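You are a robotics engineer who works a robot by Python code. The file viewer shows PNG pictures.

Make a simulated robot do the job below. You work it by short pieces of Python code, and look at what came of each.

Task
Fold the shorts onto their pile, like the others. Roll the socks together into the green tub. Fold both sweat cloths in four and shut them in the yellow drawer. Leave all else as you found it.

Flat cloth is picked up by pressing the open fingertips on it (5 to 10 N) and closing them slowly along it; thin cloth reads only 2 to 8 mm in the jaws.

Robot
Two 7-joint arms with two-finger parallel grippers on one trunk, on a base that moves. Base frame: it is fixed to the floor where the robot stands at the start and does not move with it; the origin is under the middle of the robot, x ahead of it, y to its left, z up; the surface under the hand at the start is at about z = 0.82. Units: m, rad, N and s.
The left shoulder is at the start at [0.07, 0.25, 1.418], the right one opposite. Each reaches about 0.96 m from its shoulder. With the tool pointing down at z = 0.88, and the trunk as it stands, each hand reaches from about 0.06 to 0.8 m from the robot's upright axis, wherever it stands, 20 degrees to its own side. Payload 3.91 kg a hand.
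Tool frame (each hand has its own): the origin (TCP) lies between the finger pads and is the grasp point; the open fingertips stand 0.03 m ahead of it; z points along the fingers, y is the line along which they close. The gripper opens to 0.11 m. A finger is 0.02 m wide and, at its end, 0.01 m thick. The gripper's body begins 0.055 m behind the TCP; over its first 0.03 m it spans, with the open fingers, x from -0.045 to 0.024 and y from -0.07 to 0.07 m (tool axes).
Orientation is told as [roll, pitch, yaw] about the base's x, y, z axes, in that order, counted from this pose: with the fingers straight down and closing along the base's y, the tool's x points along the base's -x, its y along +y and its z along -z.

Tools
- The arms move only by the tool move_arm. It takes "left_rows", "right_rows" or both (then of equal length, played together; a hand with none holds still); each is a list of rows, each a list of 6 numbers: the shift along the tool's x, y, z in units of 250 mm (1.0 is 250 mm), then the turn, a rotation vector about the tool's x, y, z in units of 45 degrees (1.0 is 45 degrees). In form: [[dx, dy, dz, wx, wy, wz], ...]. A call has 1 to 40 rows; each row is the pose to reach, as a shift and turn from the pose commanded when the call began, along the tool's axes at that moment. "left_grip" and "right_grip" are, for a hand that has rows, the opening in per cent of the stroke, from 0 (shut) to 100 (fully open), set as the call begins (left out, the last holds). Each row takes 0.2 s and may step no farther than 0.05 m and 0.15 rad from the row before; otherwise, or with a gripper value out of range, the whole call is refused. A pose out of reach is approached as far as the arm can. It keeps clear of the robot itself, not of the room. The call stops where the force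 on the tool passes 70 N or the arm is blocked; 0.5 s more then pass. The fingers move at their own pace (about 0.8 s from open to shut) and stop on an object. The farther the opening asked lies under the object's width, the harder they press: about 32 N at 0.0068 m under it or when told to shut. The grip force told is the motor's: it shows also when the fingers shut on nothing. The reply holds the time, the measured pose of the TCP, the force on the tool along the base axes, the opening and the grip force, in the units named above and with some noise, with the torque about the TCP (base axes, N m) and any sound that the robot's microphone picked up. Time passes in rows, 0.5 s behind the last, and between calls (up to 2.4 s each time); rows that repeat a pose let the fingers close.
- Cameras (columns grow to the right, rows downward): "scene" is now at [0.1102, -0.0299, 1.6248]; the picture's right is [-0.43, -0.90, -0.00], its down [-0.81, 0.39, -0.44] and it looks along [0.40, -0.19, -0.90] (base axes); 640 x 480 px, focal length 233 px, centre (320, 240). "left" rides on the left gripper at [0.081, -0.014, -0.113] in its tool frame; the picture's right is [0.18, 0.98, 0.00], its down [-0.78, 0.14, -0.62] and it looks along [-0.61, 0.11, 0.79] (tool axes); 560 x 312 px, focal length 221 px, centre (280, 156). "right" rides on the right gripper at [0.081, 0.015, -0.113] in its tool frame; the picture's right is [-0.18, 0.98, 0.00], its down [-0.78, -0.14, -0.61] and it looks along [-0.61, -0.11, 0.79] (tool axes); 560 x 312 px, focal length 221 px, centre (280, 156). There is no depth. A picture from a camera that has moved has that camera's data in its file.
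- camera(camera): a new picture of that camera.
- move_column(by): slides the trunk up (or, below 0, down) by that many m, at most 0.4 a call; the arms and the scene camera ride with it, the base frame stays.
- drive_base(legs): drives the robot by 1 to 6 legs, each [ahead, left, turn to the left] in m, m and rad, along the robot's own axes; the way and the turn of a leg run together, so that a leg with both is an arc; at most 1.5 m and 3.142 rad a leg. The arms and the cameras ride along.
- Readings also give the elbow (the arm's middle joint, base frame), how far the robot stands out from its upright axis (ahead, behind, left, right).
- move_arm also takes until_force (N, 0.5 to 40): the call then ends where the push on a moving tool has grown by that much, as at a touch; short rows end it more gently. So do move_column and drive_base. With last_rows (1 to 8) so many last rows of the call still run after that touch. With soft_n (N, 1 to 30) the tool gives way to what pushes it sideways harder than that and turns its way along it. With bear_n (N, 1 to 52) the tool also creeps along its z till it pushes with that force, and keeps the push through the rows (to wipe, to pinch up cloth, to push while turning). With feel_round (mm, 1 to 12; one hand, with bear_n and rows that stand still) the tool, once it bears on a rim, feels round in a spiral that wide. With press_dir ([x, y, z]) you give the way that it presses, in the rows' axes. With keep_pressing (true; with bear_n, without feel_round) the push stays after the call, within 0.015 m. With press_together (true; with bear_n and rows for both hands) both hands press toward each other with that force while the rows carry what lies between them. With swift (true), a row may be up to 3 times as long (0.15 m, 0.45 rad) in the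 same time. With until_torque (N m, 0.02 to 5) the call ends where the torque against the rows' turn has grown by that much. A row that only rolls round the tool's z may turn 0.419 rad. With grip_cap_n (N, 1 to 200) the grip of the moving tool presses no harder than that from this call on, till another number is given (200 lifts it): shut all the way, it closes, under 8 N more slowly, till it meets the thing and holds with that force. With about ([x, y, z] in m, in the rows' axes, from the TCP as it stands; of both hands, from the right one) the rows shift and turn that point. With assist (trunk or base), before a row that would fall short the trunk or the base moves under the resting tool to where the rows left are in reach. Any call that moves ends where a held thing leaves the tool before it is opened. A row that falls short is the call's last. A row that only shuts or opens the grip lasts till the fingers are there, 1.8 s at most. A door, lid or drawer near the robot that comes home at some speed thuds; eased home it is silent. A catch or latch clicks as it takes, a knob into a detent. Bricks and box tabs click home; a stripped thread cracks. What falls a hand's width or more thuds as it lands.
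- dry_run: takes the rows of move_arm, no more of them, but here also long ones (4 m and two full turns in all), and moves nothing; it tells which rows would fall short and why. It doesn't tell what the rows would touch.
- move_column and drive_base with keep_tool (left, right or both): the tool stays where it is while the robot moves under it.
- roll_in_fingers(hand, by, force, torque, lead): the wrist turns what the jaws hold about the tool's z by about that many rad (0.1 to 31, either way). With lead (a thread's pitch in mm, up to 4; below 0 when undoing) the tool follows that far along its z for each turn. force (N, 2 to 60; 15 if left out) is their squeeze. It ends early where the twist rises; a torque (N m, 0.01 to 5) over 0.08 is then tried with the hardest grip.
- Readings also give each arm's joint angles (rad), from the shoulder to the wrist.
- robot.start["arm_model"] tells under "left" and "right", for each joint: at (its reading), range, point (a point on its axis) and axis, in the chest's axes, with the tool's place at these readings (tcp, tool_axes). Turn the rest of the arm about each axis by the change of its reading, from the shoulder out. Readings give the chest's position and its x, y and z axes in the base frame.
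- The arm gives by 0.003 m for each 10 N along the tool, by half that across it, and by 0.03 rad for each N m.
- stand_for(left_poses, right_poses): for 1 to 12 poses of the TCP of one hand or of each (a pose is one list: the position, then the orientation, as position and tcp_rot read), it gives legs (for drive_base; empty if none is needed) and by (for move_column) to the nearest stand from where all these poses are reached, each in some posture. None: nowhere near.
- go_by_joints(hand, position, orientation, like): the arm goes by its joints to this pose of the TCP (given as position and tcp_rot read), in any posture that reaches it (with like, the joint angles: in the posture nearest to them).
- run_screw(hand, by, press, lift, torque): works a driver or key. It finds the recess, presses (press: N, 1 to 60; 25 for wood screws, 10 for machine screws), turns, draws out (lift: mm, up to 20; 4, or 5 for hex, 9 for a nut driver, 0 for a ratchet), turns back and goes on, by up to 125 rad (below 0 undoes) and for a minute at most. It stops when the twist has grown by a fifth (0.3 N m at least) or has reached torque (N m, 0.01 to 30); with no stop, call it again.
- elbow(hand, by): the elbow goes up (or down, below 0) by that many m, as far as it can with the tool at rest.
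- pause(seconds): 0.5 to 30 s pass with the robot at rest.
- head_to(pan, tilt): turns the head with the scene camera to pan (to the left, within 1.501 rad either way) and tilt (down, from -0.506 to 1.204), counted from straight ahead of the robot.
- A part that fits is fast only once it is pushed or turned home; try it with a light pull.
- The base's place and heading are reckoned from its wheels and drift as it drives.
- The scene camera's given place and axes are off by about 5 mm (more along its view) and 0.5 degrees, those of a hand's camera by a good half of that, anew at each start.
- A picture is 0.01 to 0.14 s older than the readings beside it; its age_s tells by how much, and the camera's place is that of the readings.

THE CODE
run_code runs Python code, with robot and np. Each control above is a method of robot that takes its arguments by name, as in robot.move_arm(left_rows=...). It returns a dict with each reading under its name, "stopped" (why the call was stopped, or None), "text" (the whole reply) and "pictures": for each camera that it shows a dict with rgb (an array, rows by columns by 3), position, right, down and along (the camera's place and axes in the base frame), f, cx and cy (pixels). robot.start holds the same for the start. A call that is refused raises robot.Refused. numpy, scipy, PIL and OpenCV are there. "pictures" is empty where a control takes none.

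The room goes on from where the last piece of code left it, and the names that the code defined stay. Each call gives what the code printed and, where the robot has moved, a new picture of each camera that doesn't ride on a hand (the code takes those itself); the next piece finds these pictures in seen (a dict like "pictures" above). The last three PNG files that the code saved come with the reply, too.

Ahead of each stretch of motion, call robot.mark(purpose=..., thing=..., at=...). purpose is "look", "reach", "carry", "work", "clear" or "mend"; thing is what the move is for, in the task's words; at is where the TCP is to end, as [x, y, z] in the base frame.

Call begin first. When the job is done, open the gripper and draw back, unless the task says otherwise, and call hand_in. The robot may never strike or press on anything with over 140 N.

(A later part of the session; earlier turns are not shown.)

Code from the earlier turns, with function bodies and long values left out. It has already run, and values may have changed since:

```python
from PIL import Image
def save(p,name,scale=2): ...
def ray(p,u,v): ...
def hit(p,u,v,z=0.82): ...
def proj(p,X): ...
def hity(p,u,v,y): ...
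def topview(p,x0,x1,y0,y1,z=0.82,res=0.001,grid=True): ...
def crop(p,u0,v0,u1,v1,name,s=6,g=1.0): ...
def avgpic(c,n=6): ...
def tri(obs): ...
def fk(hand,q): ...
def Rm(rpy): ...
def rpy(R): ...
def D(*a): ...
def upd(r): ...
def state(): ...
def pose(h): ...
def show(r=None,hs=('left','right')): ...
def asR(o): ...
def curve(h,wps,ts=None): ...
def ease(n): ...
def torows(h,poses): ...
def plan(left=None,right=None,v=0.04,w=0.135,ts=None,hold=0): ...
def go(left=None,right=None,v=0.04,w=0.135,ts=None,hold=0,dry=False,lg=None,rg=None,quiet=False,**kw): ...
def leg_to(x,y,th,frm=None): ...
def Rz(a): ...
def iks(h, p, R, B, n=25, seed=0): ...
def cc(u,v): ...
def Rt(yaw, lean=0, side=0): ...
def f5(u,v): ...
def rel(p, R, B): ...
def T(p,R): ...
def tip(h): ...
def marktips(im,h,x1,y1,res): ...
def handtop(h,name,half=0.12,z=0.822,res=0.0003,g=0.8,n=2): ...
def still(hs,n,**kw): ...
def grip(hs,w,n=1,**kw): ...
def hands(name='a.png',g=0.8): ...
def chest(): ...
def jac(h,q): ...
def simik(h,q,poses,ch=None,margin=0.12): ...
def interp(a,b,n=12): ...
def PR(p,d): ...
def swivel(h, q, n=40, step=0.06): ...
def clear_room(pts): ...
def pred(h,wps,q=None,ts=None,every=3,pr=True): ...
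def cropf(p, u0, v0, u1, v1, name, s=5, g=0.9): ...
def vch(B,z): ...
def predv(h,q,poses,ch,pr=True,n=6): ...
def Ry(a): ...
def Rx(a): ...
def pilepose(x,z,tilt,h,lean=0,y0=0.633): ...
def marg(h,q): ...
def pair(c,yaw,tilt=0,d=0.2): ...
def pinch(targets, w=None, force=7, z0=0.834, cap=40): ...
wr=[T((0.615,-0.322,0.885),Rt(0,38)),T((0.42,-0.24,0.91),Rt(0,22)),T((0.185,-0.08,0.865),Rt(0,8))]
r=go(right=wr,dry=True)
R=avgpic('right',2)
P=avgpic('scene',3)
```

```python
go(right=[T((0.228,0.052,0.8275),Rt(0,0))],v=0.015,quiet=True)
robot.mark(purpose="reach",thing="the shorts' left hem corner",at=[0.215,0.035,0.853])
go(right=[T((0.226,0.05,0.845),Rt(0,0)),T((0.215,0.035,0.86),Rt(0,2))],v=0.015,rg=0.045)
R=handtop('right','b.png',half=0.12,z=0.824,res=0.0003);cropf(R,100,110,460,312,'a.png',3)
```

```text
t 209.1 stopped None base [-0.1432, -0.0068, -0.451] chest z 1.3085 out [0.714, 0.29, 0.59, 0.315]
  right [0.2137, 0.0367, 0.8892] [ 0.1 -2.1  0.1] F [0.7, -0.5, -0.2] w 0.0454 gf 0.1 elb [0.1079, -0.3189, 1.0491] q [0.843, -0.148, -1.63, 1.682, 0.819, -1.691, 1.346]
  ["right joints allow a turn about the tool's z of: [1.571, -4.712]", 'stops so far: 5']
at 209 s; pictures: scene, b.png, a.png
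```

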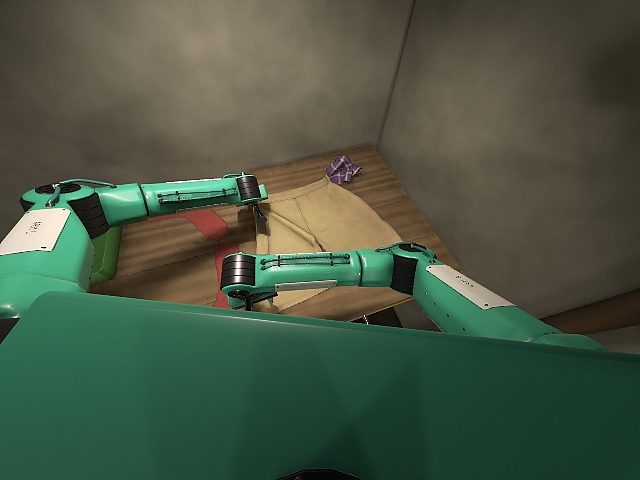

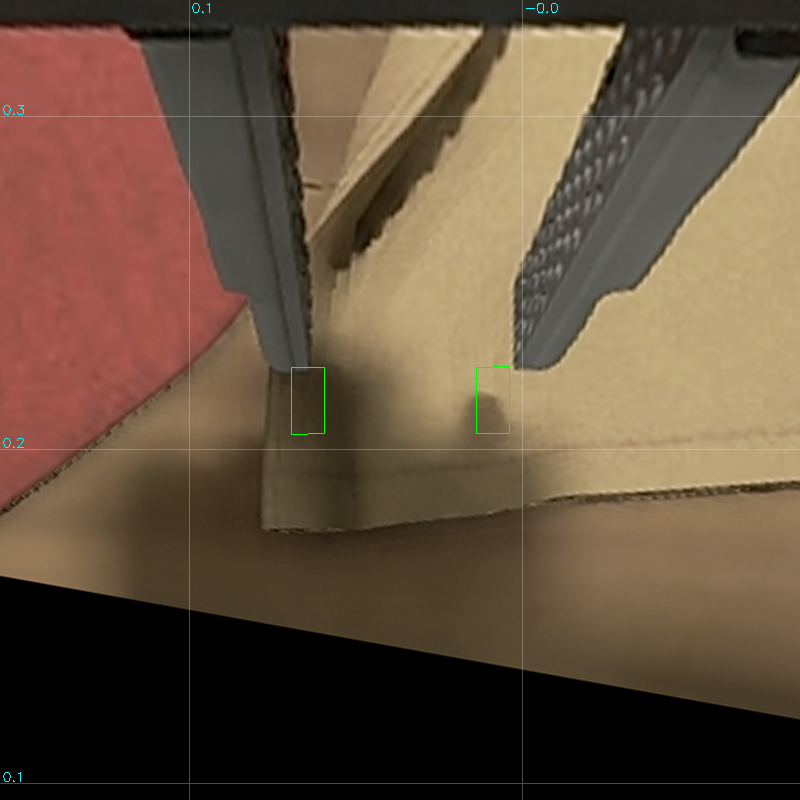

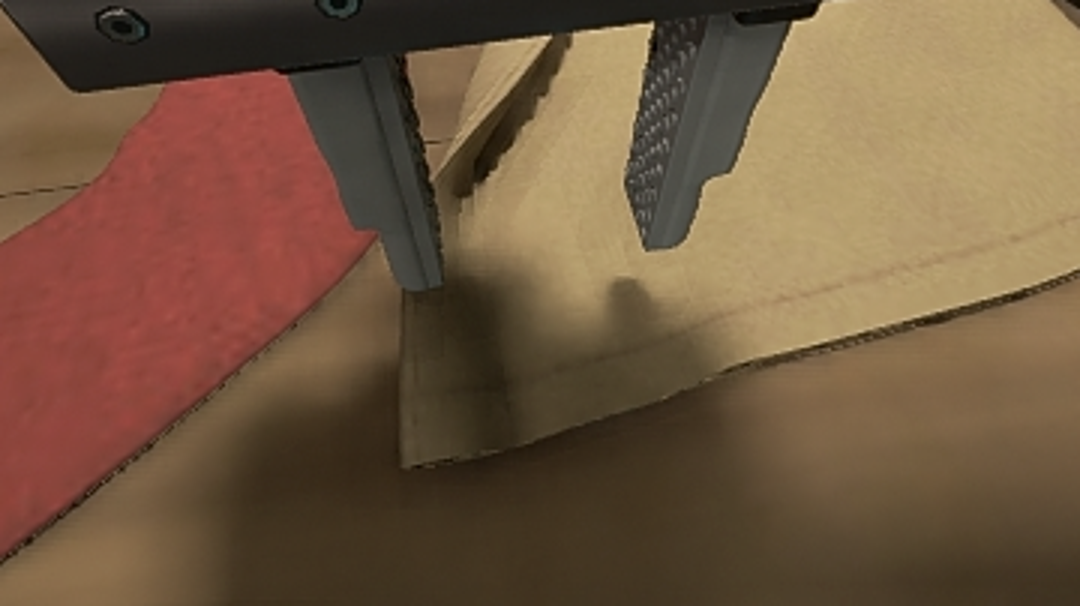

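```python
robot.mark(purpose="mend",thing="the shorts' turned-over left edge",at=[0.38,0.04,0.86])
Rq=Rt(0,28)
wr=[T((0.31,-0.05,0.865),Rt(0,18)),T((0.39,-0.075,0.85),Rq),T((0.395,-0.07,0.8315),Rq),T((0.395,0.042,0.8315),Rq)]
r=go(right=wr,dry=True);o=pred('right',wr,every=3)
if 'every row' in r['text']:
    go(right=wr[:3],rg=0.0,v=0.03,hold=1);print(tip('right'))
    go(right=wr[3:],v=0.02);print(tip('right'))
    L,R=hands()
```

```text
11 rows: every row is in reach
   right [0.224 0.021 0.891] q [ 0.86 -0.11 -1.62  1.71  0.8  -1.67  1.33] elb [ 0.11 -0.34  1.05] gap 0.220 err 0.000 0.000
   right [ 0.299 -0.049  0.894] q [ 0.95  0.03 -1.62  1.73  0.65 -1.5   1.25] elb [ 0.11 -0.4   1.07] gap 0.160 err 0.000 0.000
   right [ 0.381 -0.07   0.858] q [ 0.95  0.02 -1.64  1.52  0.49 -1.27  1.19] elb [ 0.11 -0.39  1.07] gap 0.165 err 0.000 0.000
   right [0.381 0.02  0.858] q [ 0.91 -0.18 -1.66  1.37  0.46 -1.31  1.24] elb [ 0.13 -0.31  1.07] gap 0.245 err 0.000 0.000
   right [0.381 0.042 0.858] q [ 0.9  -0.23 -1.67  1.33  0.46 -1.31  1.25] elb [ 0.13 -0.29  1.07] gap 0.265 err 0.000 0.000
t 211.8 stopped None base [-0.1432, -0.0069, -0.451] chest z 1.3085 out [0.713, 0.29, 0.59, 0.311]
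  right [0.3794, -0.0722, 0.8579] [ -0.1 -28.   -0.1] F [0.9, -0.3, -0.9] w 0.0 gf 23.2 elb [0.1098, -0.393, 1.0746] q [0.948, 0.017, -1.642, 1.525, 0.489, -1.274, 1.203]
  ["right joints allow a turn about the tool's z of: [2.269, -4.887]", 'stops so far: 5']
[ 0.3935 -0.0723  0.8314]
t 213.9 stopped None base [-0.1432, -0.0069, -0.451] chest z 1.3087 out [0.714, 0.29, 0.59, 0.319]
  right [0.3837, 0.0423, 0.8597] [ -0.1 -28.   -0.1] F [0.0, -0.5, -0.5] w 0.0 gf 23.5 elb [0.1286, -0.2912, 1.0681] q [0.899, -0.241, -1.66, 1.321, 0.452, -1.321, 1.244]
  ["right joints allow a turn about the tool's z of: [1.047, -4.538]", 'stops so far: 5']
[0.3978 0.0422 0.8332]
at 214 s; pictures: scene, a.png
```

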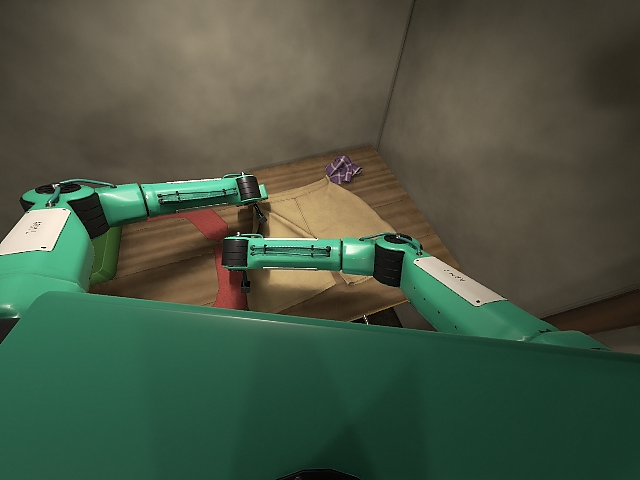

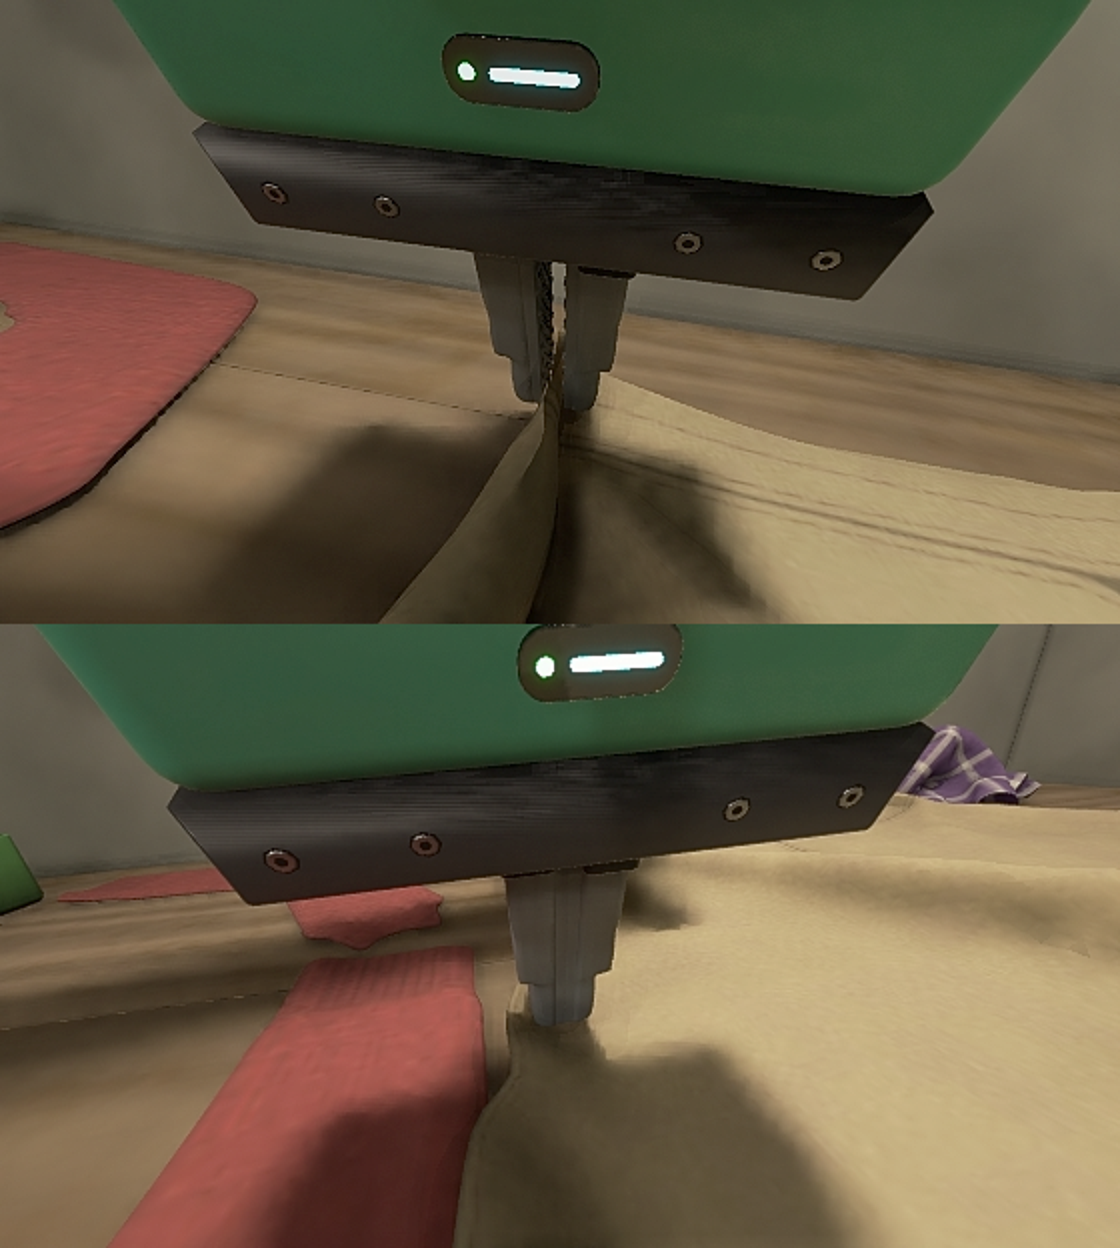

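```python
robot.mark(purpose="reach",thing="the shorts' left hem corner",at=[0.215,0.04,0.853])
go(right=[T((0.38,0.038,0.86),Rt(0,26)),T((0.29,0.035,0.87),Rt(0,14)),T((0.215,0.04,0.855),Rt(0,3))],rg=0.045,v=0.035)
R=handtop('right','b.png',half=0.12,z=0.824,res=0.0003)
P=avgpic('scene',3)
Image.fromarray(topview(P,0.05,0.85,-0.65,0.2,res=0.0008,z=0.823)).save('top.png')
```

```text
t 216.0 stopped None base [-0.1432, -0.0068, -0.451] chest z 1.3098 out [0.714, 0.29, 0.59, 0.315]
  right [0.2125, 0.0392, 0.8848] [ 0.2 -3.   0.3] F [-0.3, -0.3, -0.3] w 0.0455 gf 0.0 elb [0.0988, -0.3192, 1.0392] q [0.81, -0.145, -1.62, 1.681, 0.771, -1.695, 1.328]
  ["right joints allow a turn about the tool's z of: [1.396, -4.712]", 'stops so far: 5']
at 216 s; pictures: scene, b.png, top.png
```

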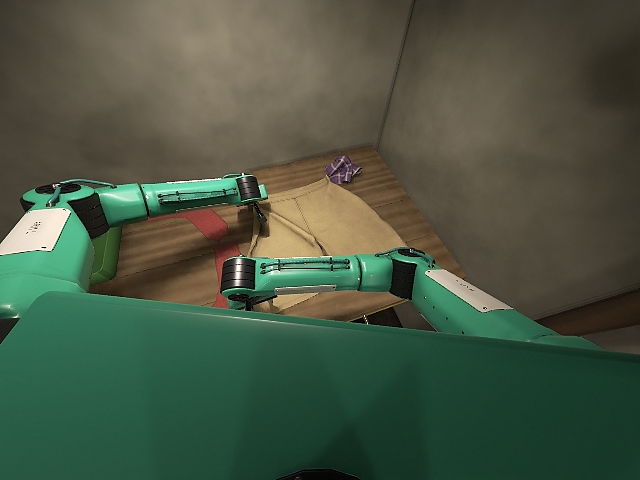

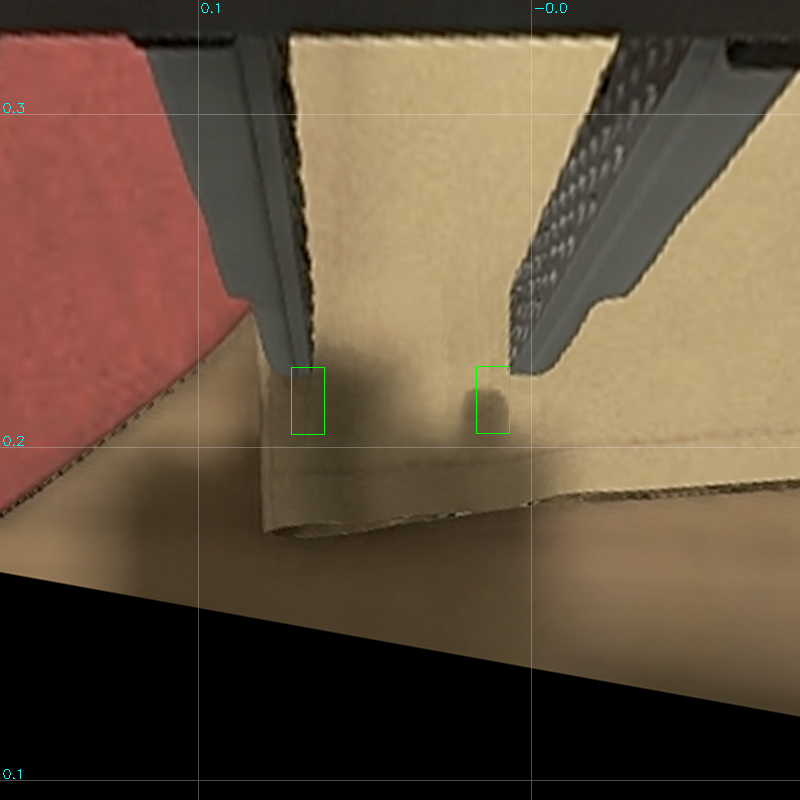

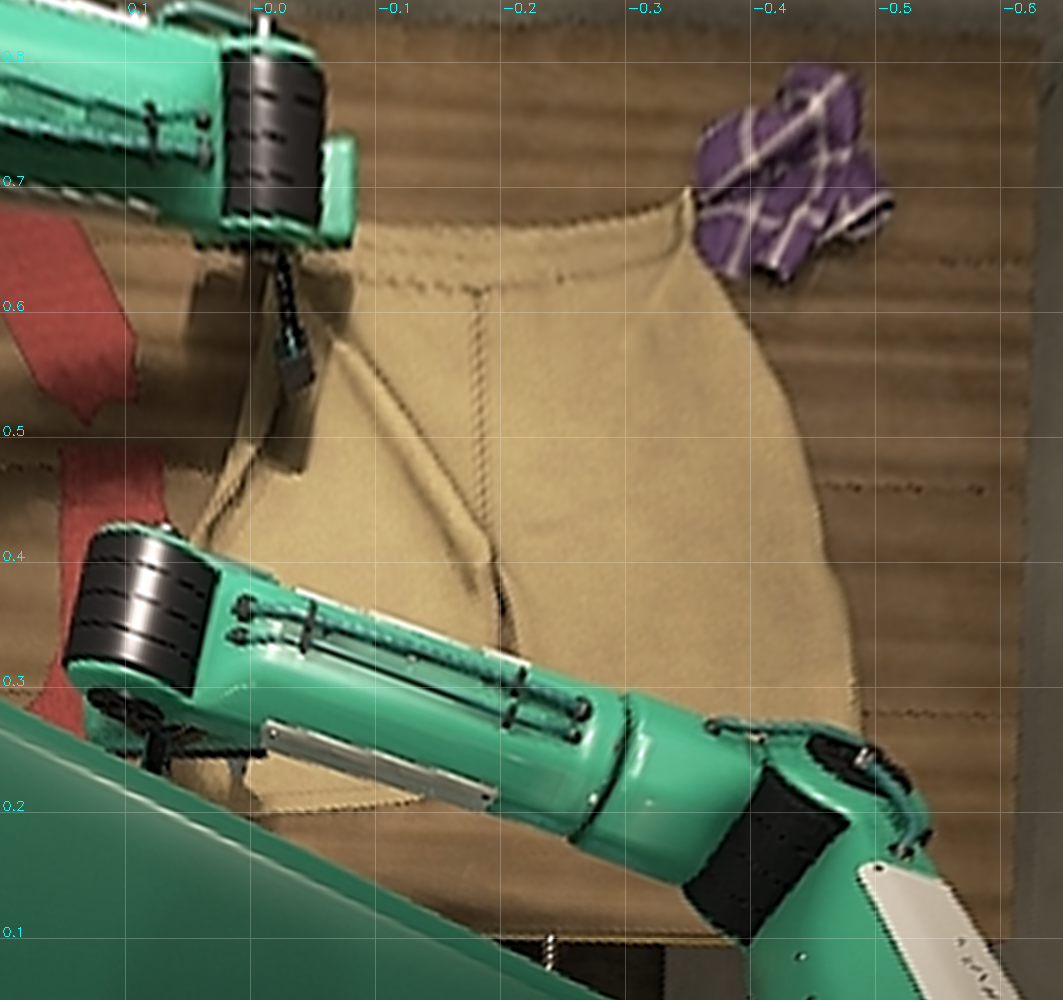

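```python
pinch({'right':((0.212,0.044),Rt(0,2))})
robot.mark(purpose="work",thing="fold the shorts leg on leg",at=[0.24,-0.45,0.88])
wl=[T((0.632,-0.015,0.88),Rt(0,35)),T((0.632,-0.025,0.92),Rt(0,34)),T((0.634,-0.09,0.955),Rt(0,34,3))]
wr=[T((0.218,0.055,0.885),Rt(0,6,3)),T((0.228,0.055,0.96),Rt(0,12,9)),T((0.235,-0.075,1.01),Rt(0,20,15))]
ts=[0.25,0.55,1]
o=pred('right',wr,ts=ts,every=2)
r=go(wl,wr,ts=ts,dry=True)
```

```text
pressed [(array([0.2108, 0.0426, 0.8228]), [-0.4, -0.2, 7.9])]
t 224.7 stopped None base [-0.1432, -0.0068, -0.451] chest z 1.3087 out [0.713, 0.29, 0.589, 0.316]
  right [0.211, 0.0416, 0.8531] [ 0.2 -1.9 -0.2] F [-0.1, -0.5, 7.6] w 0.0062 gf 5.0 elb [0.0912, -0.3089, 1.0265] q [0.771, -0.148, -1.644, 1.613, 0.747, -1.642, 1.304]
  ["right joints allow a turn about the tool's z of: [1.396, -4.538]", 'stops so far: 5']
   right [0.212 0.045 0.866] q [ 0.78 -0.15 -1.63  1.64  0.75 -1.65  1.31] elb [ 0.1  -0.31  1.03] gap 0.244 err 0.000 0.000
   right [0.215 0.053 0.917] q [ 0.82 -0.16 -1.58  1.74  0.75 -1.7   1.35] elb [ 0.11 -0.31  1.04] gap 0.244 err 0.000 0.000
   right [0.22  0.052 0.972] q [ 0.87 -0.15 -1.52  1.85  0.76 -1.72  1.37] elb [ 0.12 -0.32  1.06] gap 0.233 err 0.000 0.000
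   right [0.223 0.037 1.007] q [ 0.9  -0.1  -1.47  1.95  0.76 -1.72  1.37] elb [ 0.12 -0.34  1.06] gap 0.212 err 0.000 0.000
   right [ 0.225 -0.028  1.031] q [ 0.93  0.07 -1.39  2.11  0.78 -1.68  1.31] elb [ 0.1  -0.41  1.07] gap 0.145 err 0.000 0.000
   right [ 0.225 -0.083  1.037] q [ 0.93  0.23 -1.34  2.2   0.8  -1.62  1.24] elb [ 0.07 -0.46  1.08] gap 0.090 err 0.000 0.000
11 rows: every row is in reach
at 225 s; pictures: scene
```

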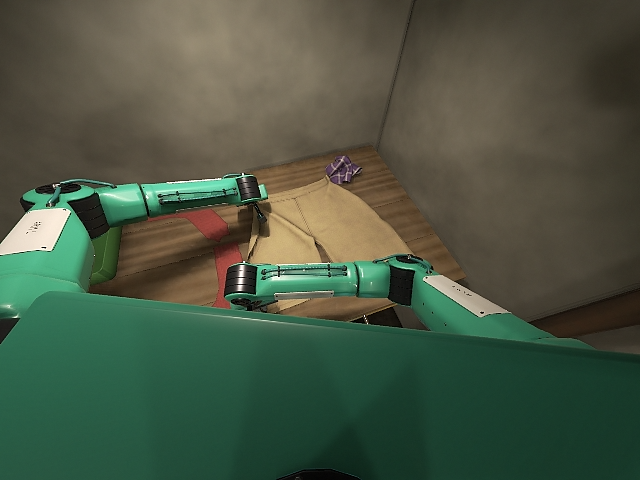

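```python
r=grip(('left','right'),0,n=2,grip_cap_n=200);show()
if r['right_finger_force']>15 and r['right_grip_width']>0.002:
    r=go(wl,wr,ts=ts,v=0.03)
    r=upd(robot.elbow(hand='right',by=-0.13));show(r,('right',))
    P=avgpic('scene',3)
    Image.fromarray(topview(P,0.05,0.85,-0.65,0.2,res=0.0008,z=0.823)).save('top.png')
    L,R=hands()
```

```text
t 225.2 stopped None base [-0.1432, -0.0068, -0.451] chest z 1.3087 out [0.713, 0.29, 0.589, 0.316]
  left [0.6143, -0.0172, 0.8666] [ -0.2 -36.2   0. ] F [-0.5, -0.6, -0.3] w 0.0058 gf 24.8 elb [0.3882, 0.3012, 1.1775] q [1.119, 0.759, -1.662, 1.518, 0.543, -1.084, 1.609]
  right [0.211, 0.0416, 0.8531] [ 0.2 -1.9 -0.2] F [0.7, -1.1, 7.9] w 0.0062 gf 4.8 elb [0.0912, -0.3089, 1.0265] q [0.771, -0.148, -1.644, 1.613, 0.747, -1.642, 1.304]
  ["left joints allow a turn about the tool's z of: [5.061, -2.269]", "right joints allow a turn about the tool's z of: [1.396, -4.538]", 'stops so far: 5']
at 225 s; pictures: scene
```

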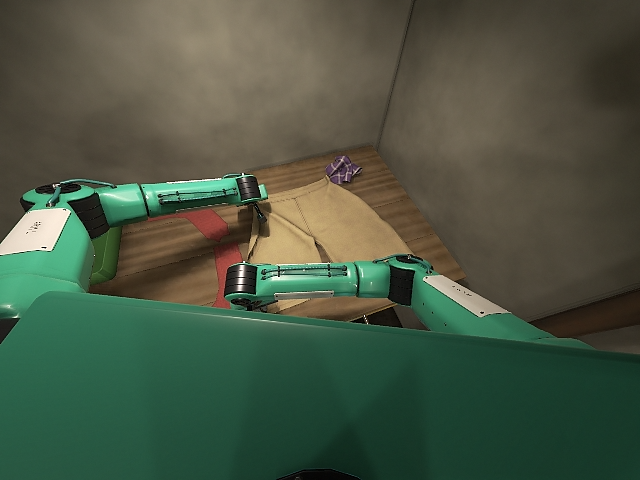

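```python
r=grip(('right',),0.0035,n=1);show(r,('right',))
r=grip(('right',),0.0,n=2);show(r,('right',))
R=avgpic('right',2);cropf(R,100,110,460,312,'a.png',3)
```

```text
t 226.2 stopped None base [-0.1432, -0.0068, -0.451] chest z 1.3087 out [0.714, 0.29, 0.589, 0.315]
  right [0.2114, 0.0418, 0.8535] [ 0.1 -1.8 -0.1] F [0.4, -0.3, 2.3] w 0.0042 gf 28.8 elb [0.0912, -0.3089, 1.0265] q [0.771, -0.15, -1.644, 1.613, 0.749, -1.646, 1.304]
  ["right joints allow a turn about the tool's z of: [1.396, -4.538]", 'stops so far: 5']
t 227.0 stopped None base [-0.1432, -0.0068, -0.451] chest z 1.3087 out [0.713, 0.29, 0.589, 0.315]
  right [0.2114, 0.0417, 0.8534] [ 0.  -1.8 -0.1] F [0.8, 1.5, 2.1] w 0.0041 gf 31.8 elb [0.0912, -0.3089, 1.0265] q [0.771, -0.15, -1.644, 1.611, 0.75, -1.646, 1.302]
  ["right joints allow a turn about the tool's z of: [1.396, -4.538]", 'stops so far: 5']
at 227 s; pictures: scene, a.png
```

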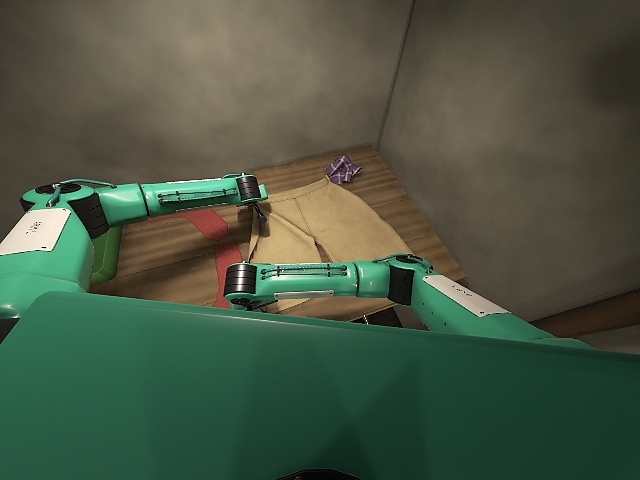

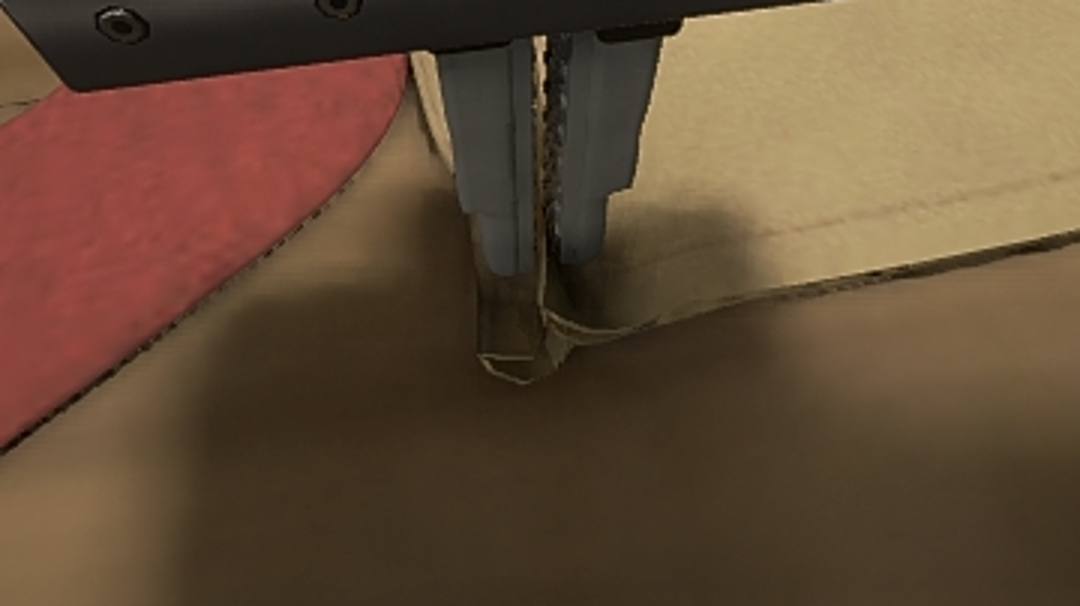

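```python
r=go(wl,wr,ts=ts,v=0.03)
r=upd(robot.elbow(hand='right',by=-0.13));show(r,('right',))
P=avgpic('scene',3)
Image.fromarray(topview(P,0.05,0.85,-0.65,0.2,res=0.0008,z=0.823)).save('top.png')
L,R=hands()
```

```text
t 230.7 stopped None base [-0.1432, -0.0068, -0.451] chest z 1.3113 out [0.748, 0.29, 0.55, 0.393]
  left [0.6167, -0.0915, 0.9807] [  2.8 -34.    0. ] F [-0.6, -0.3, -0.4] w 0.0057 gf 25.0 elb [0.4127, 0.2496, 1.2206] q [1.292, 0.646, -1.6, 1.534, 0.738, -1.335, 1.52]
  right [0.2241, -0.0809, 1.0352] [ 14.8 -19.9  -0.2] F [0.4, 0.1, -0.9] w 0.0041 gf 31.8 elb [0.0637, -0.4622, 1.0743] q [0.92, 0.216, -1.354, 2.203, 0.782, -1.627, 1.253]
  ["left joints allow a turn about the tool's z of: [4.887, -2.618]", "right joints allow a turn about the tool's z of: [2.443, -5.585]", 'stops so far: 5']
t 232.6 stopped None base [-0.1432, -0.0068, -0.451] chest z 1.3098 out [0.749, 0.29, 0.549, 0.319]
  right [0.2236, -0.0805, 1.0333] [ 14.8 -20.1  -0.1] F [1.2, 0.5, -0.7] w 0.0041 gf 32.0 elb [-0.0247, -0.3248, 0.9498] q [0.424, -0.002, -0.969, 2.204, 0.417, -1.96, 0.761]
  ['stops so far: 5']
at 233 s; pictures: scene, top.png, a.png
```

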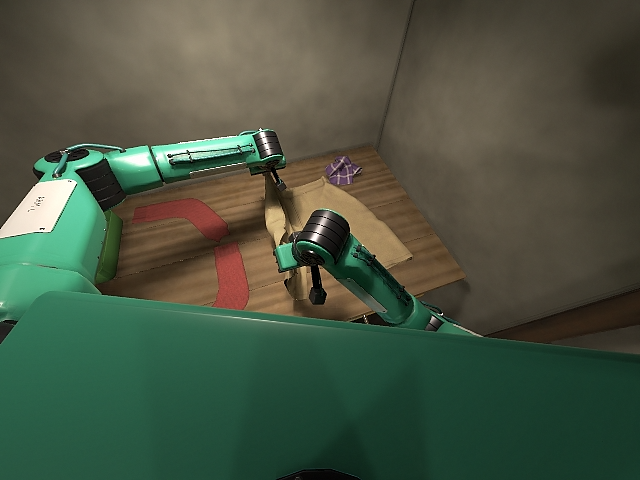

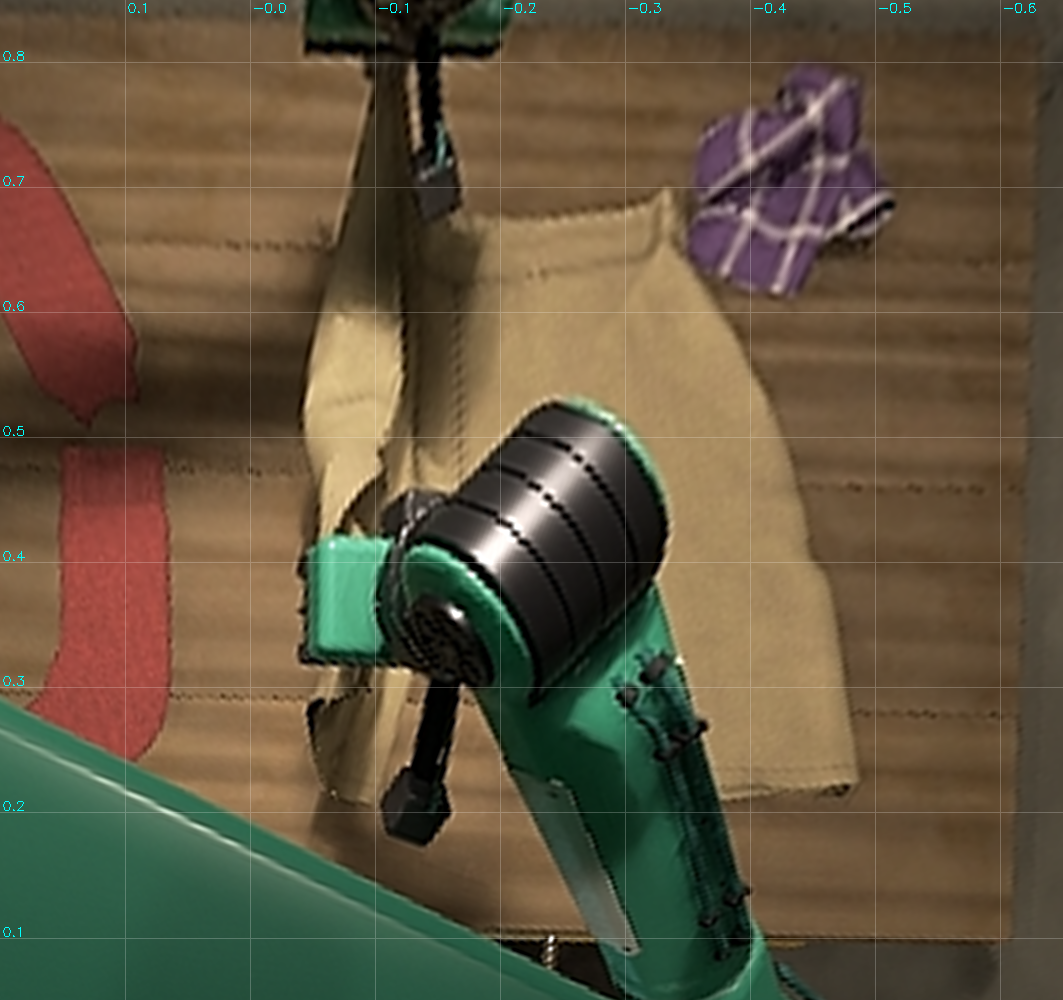

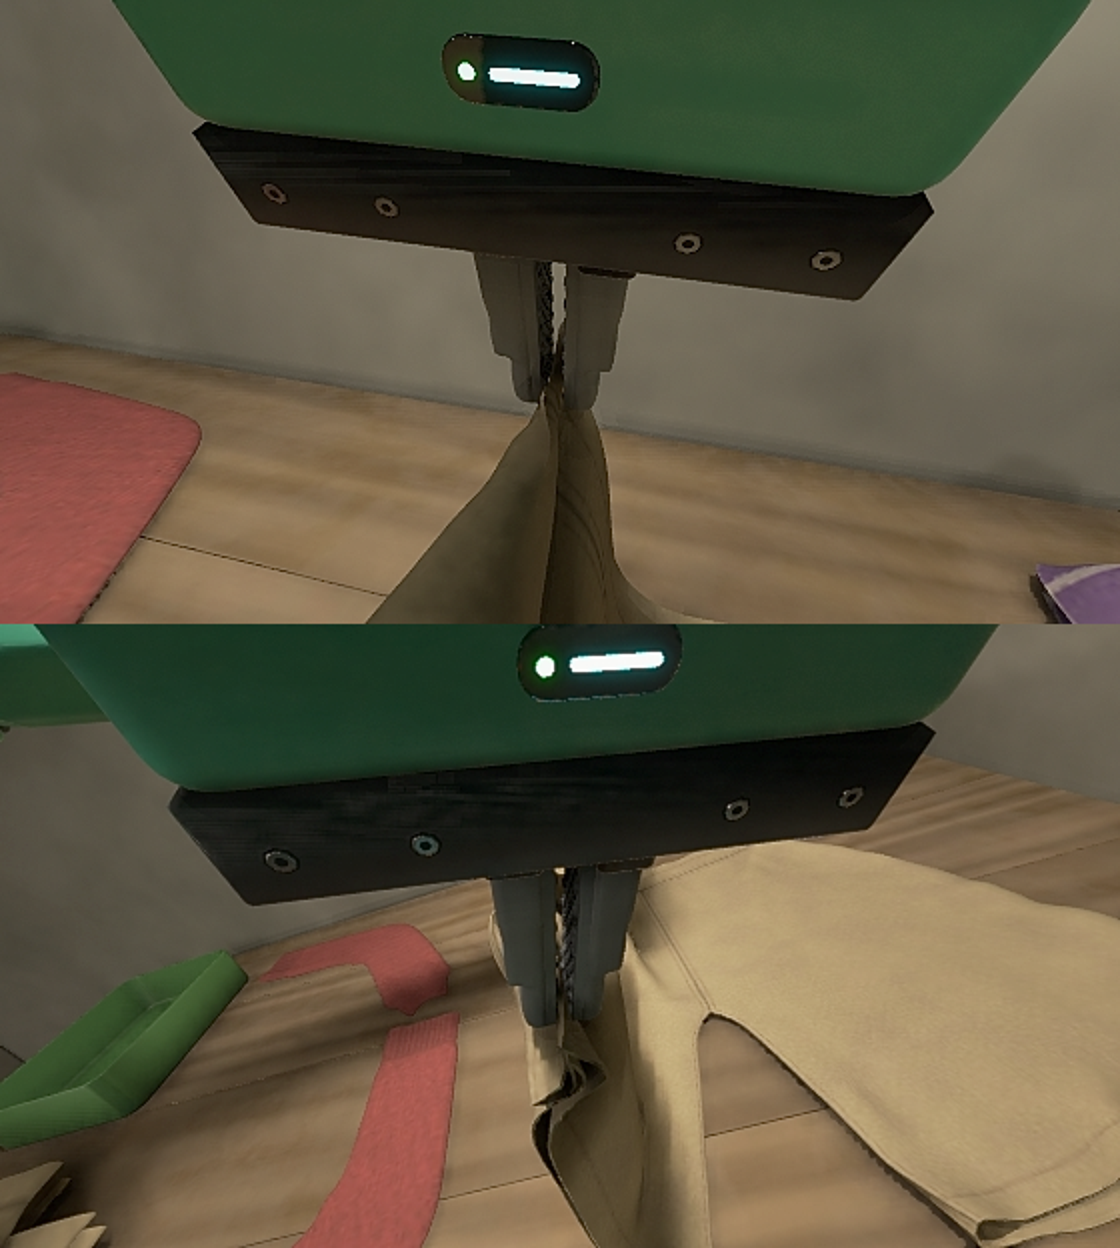

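```python
wl=[T((0.637,-0.19,0.945),Rt(2,38,4)),T((0.64,-0.29,0.862),Rt(3,43,5))]
wr=[T((0.237,-0.25,0.975),Rt(2,20,19)),T((0.236,-0.403,0.856),Rt(3,18,24))]
ts=[0.5,1]
o=pred('right',wr,ts=ts,every=2);o2=pred('left',wl,ts=ts,every=3)
r=go(wl,wr,ts=ts,dry=True)
```

```text
right [ 0.224 -0.098  1.033] q [ 0.48  0.08 -0.97  2.22  0.52 -1.91  0.8 ] elb [-0.02 -0.36  0.96] gap 0.159 err 0.000 0.000
   right [ 0.226 -0.168  1.025] q [ 0.46  0.24 -0.83  2.25  0.66 -1.84  0.69] elb [-0.05 -0.41  0.96] gap 0.102 err 0.000 0.000
   right [ 0.227 -0.233  1.009] q [ 0.42  0.38 -0.7   2.22  0.79 -1.74  0.54] elb [-0.09 -0.46  0.97] gap 0.059 err 0.000 0.000
   right [ 0.228 -0.295  0.987] q [ 0.37  0.5  -0.59  2.15  0.92 -1.64  0.39] elb [-0.13 -0.49  0.98] gap 0.028 err 0.000 0.000
   right [ 0.228 -0.355  0.944] q [ 0.32  0.58 -0.51  2.02  1.02 -1.53  0.2 ] elb [-0.17 -0.51  0.99] gap 0.016 err 0.000 0.000
   right [ 0.228 -0.405  0.894] q [ 0.28  0.62 -0.48  1.86  1.09 -1.45  0.01] elb [-0.19 -0.51  1.  ] gap 0.017 err 0.000 0.000
   right [ 0.228 -0.416  0.882] q [ 0.28  0.63 -0.48  1.81  1.11 -1.43 -0.03] elb [-0.19 -0.51  1.  ] gap 0.018 err 0.000 0.000
   left [ 0.617 -0.106  0.978] q [ 1.29  0.6  -1.6   1.49  0.73 -1.35  1.53] elb [0.42 0.23 1.21] gap 0.464 err 0.000 0.000
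   left [ 0.619 -0.184  0.97 ] q [ 1.29  0.39 -1.62  1.29  0.68 -1.38  1.58] elb [0.42 0.15 1.2 ] gap 0.380 err 0.000 0.000
   left [ 0.619 -0.262  0.92 ] q [ 1.23  0.13 -1.65  0.94  0.6  -1.29  1.61] elb [0.38 0.05 1.17] gap 0.296 err 0.000 0.000
   left [ 0.62  -0.294  0.884] q [ 1.18 -0.03 -1.67  0.67  0.57 -1.19  1.6 ] elb [ 0.35 -0.    1.15] gap 0.263 err 0.000 0.000
12 rows: every row is in reach
at 233 s; pictures: scene
```

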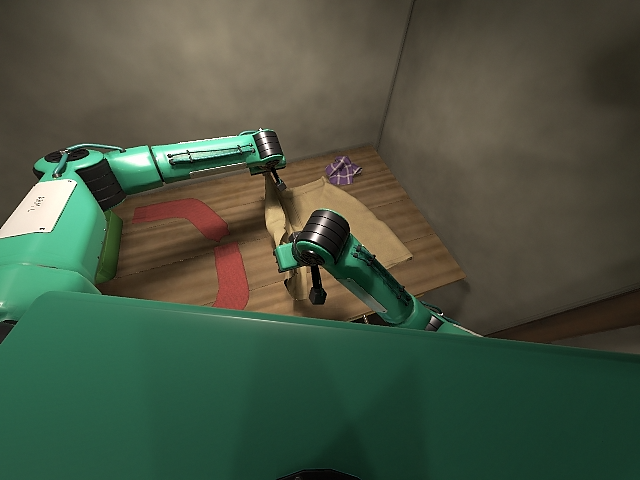

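```python
go([T((0.637,-0.17,0.95),Rt(2,37,4))],[T((0.237,-0.205,0.985),Rt(2,25,22))],v=0.03)
r=upd(robot.elbow(hand='right',by=-0.05));show(r,('right',))
wl=[T((0.639,-0.24,0.915),Rt(2,40,4)),T((0.64,-0.29,0.862),Rt(3,43,5))]
wr=[T((0.237,-0.32,0.935),Rt(2,22,23)),T((0.236,-0.403,0.856),Rt(3,18,24))]
o=pred('right',wr,ts=ts,every=2)
if min(clear_room(a[1]) for a in o)>0.06:
    go(wl,wr,ts=ts,v=0.028)
    P=avgpic('scene',3)
    Image.fromarray(topview(P,0.05,0.85,-0.65,0.2,res=0.0008,z=0.826)).save('top.png')
    L,R=hands()
```

```text
t 235.2 stopped None base [-0.1432, -0.0069, -0.451] chest z 1.3099 out [0.785, 0.29, 0.473, 0.478]
  left [0.6186, -0.1711, 0.9725] [  3.8 -36.7   2.3] F [-0.2, 0.3, -0.3] w 0.0057 gf 24.6 elb [0.4149, 0.1622, 1.2052] q [1.286, 0.431, -1.597, 1.337, 0.689, -1.391, 1.574]
  right [0.2246, -0.2158, 1.0129] [ 22.1 -25.3   1.8] F [0.7, 0.0, -0.7] w 0.0041 gf 32.1 elb [-0.1091, -0.4633, 0.973] q [0.405, 0.41, -0.735, 2.262, 0.794, -1.607, 0.546]
  ["left joints allow a turn about the tool's z of: [4.887, -2.443]", "right joints allow a turn about the tool's z of: [2.269, -5.236]", 'stops so far: 5']
t 236.6 stopped None base [-0.1432, -0.0068, -0.451] chest z 1.3099 out [0.785, 0.29, 0.472, 0.38]
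  right [0.2248, -0.216, 1.0127] [ 22.1 -25.3   1.8] F [0.0, 0.2, -0.8] w 0.0041 gf 32.9 elb [-0.1212, -0.3562, 0.9264] q [0.22, 0.161, -0.508, 2.262, 0.63, -1.824, 0.295]
  ['stops so far: 5']
   right [ 0.225 -0.235  1.007] q [ 0.21  0.19 -0.46  2.24  0.67 -1.81  0.26] elb [-0.12 -0.37  0.93] gap 0.148 err 0.000 0.000
   right [ 0.227 -0.306  0.976] q [ 0.2   0.29 -0.33  2.14  0.8  -1.76  0.13] elb [-0.15 -0.4   0.94] gap 0.115 err 0.000 0.000
   right [ 0.228 -0.364  0.937] q [ 0.19  0.36 -0.26  2.    0.88 -1.71 -0.01] elb [-0.17 -0.42  0.94] gap 0.094 err 0.000 0.000
   right [ 0.228 -0.407  0.893] q [ 0.19  0.4  -0.23  1.85  0.92 -1.66 -0.14] elb [-0.17 -0.44  0.95] gap 0.083 err 0.000 0.000
   right [ 0.228 -0.416  0.882] q [ 0.19  0.4  -0.23  1.81  0.93 -1.64 -0.16] elb [-0.17 -0.44  0.95] gap 0.081 err 0.000 0.000
t 240.2 stopped None base [-0.1432, -0.0069, -0.451] chest z 1.3103 out [0.842, 0.29, 0.309, 0.501]
  left [0.6191, -0.2951, 0.8859] [  5.4 -43.6   2.8] F [-1.0, -0.7, -0.1] w 0.0057 gf 24.9 elb [0.352, 0.0, 1.1572] q [1.183, -0.017, -1.672, 0.695, 0.56, -1.201, 1.609]
  right [0.2269, -0.4178, 0.8805] [ 23.9 -17.7   3. ] F [1.3, 0.6, 0.1] w 0.0041 gf 31.6 elb [-0.1827, -0.4565, 0.9598] q [0.201, 0.457, -0.279, 1.819, 0.967, -1.604, -0.129]
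  ["left joints allow a turn about the tool's z of: [4.712, -1.571]", "right joints allow a turn about the tool's z of: [3.665, -2.967]", 'stops so far: 5']
at 241 s; pictures: scene, top.png, a.png
```

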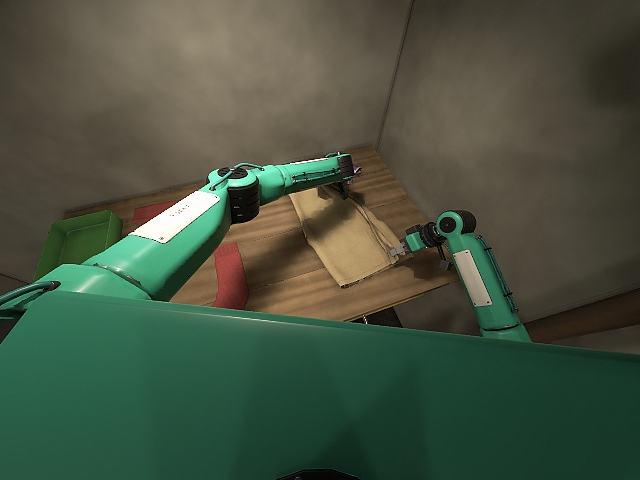

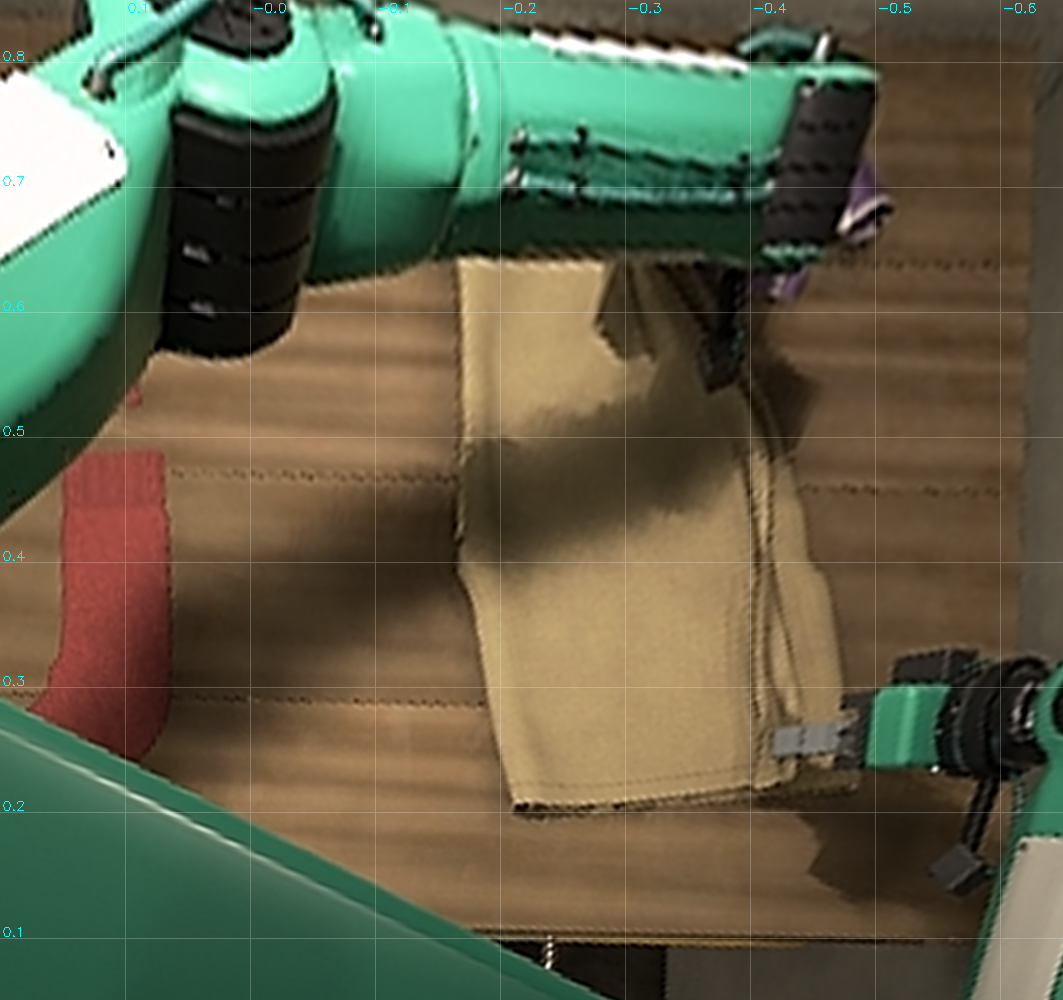

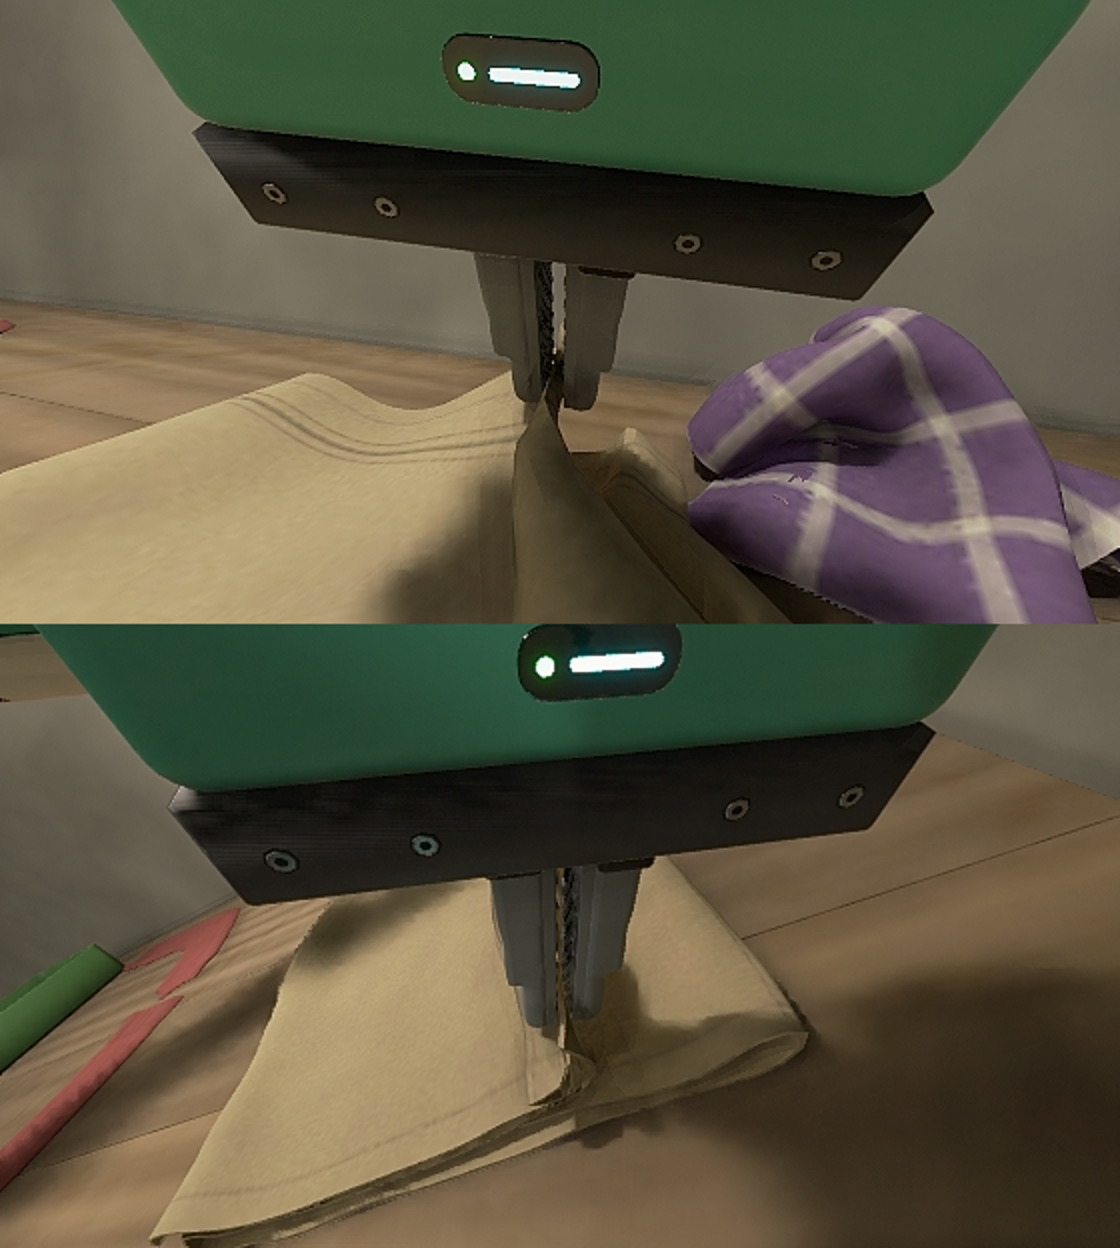

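```python
robot.mark(purpose="clear",thing="the shorts",at=[0.55,-0.22,0.93])
go([T((0.64,-0.298,0.848),Rt(3,43,3))],[T((0.236,-0.408,0.845),Rt(3,16,12))],v=0.015,quiet=True)
r=grip(('left','right'),0.032,n=2)
wl=[T((0.637,-0.312,0.852),Rt(3,43,2)),T((0.615,-0.305,0.895),Rt(2,40,2)),T((0.52,-0.2,0.925),Rt(-15,25,0))]
wr=[T((0.236,-0.45,0.84),Rt(3,14,3)),T((0.24,-0.455,0.875),Rt(2,14,2)),T((0.25,-0.43,0.92),Rt(0,14,0))]
ts=[0.3,0.55,1]
o=pred('right',wr,ts=ts,every=2)
if min(clear_room(a[1]) for a in o)>0.04:
    go(wl,wr,ts=ts,v=0.035)
    P=avgpic('scene',3)
    Image.fromarray(topview(P,0.05,0.85,-0.65,0.2,res=0.0008,z=0.826)).save('top.png')
    L,R=hands()
```

```text
right [ 0.228 -0.443  0.869] q [ 0.22  0.49 -0.38  1.85  0.68 -1.59 -0.02] elb [-0.18 -0.47  0.97] gap 0.054 err 0.000 0.000
   right [ 0.239 -0.444  0.937] q [ 0.33  0.48 -0.41  1.96  0.61 -1.77  0.11] elb [-0.15 -0.48  0.98] gap 0.036 err 0.000 0.000
   right [ 0.243 -0.43   0.949] q [ 0.35  0.46 -0.43  1.99  0.58 -1.81  0.16] elb [-0.14 -0.48  0.98] gap 0.039 err 0.000 0.000
at 242 s; pictures: scene
```

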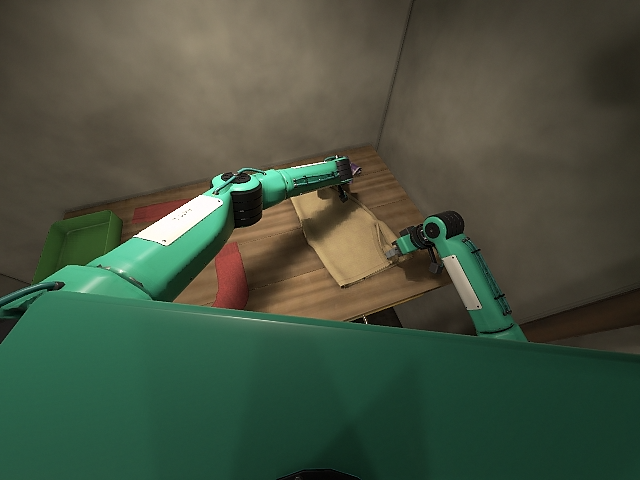

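```python
r=upd(robot.elbow(hand='right',by=-0.03));show(r,('right',))
P=avgpic('scene',3)
Image.fromarray(topview(P,0.05,0.85,-0.65,0.2,res=0.0008,z=0.826)).save('top.png')
L,R=hands()
```

```text
t 243.3 stopped None base [-0.1432, -0.0068, -0.451] chest z 1.3094 out [0.852, 0.29, 0.311, 0.425]
  right [0.2277, -0.414, 0.874] [ 12.4 -16.2   3.1] F [-0.5, 0.5, -0.6] w 0.0322 gf 0.1 elb [-0.1667, -0.3875, 0.9319] q [0.147, 0.276, -0.192, 1.887, 0.597, -1.724, -0.18]
  ['stops so far: 5']
at 243 s; pictures: scene, top.png, a.png
```

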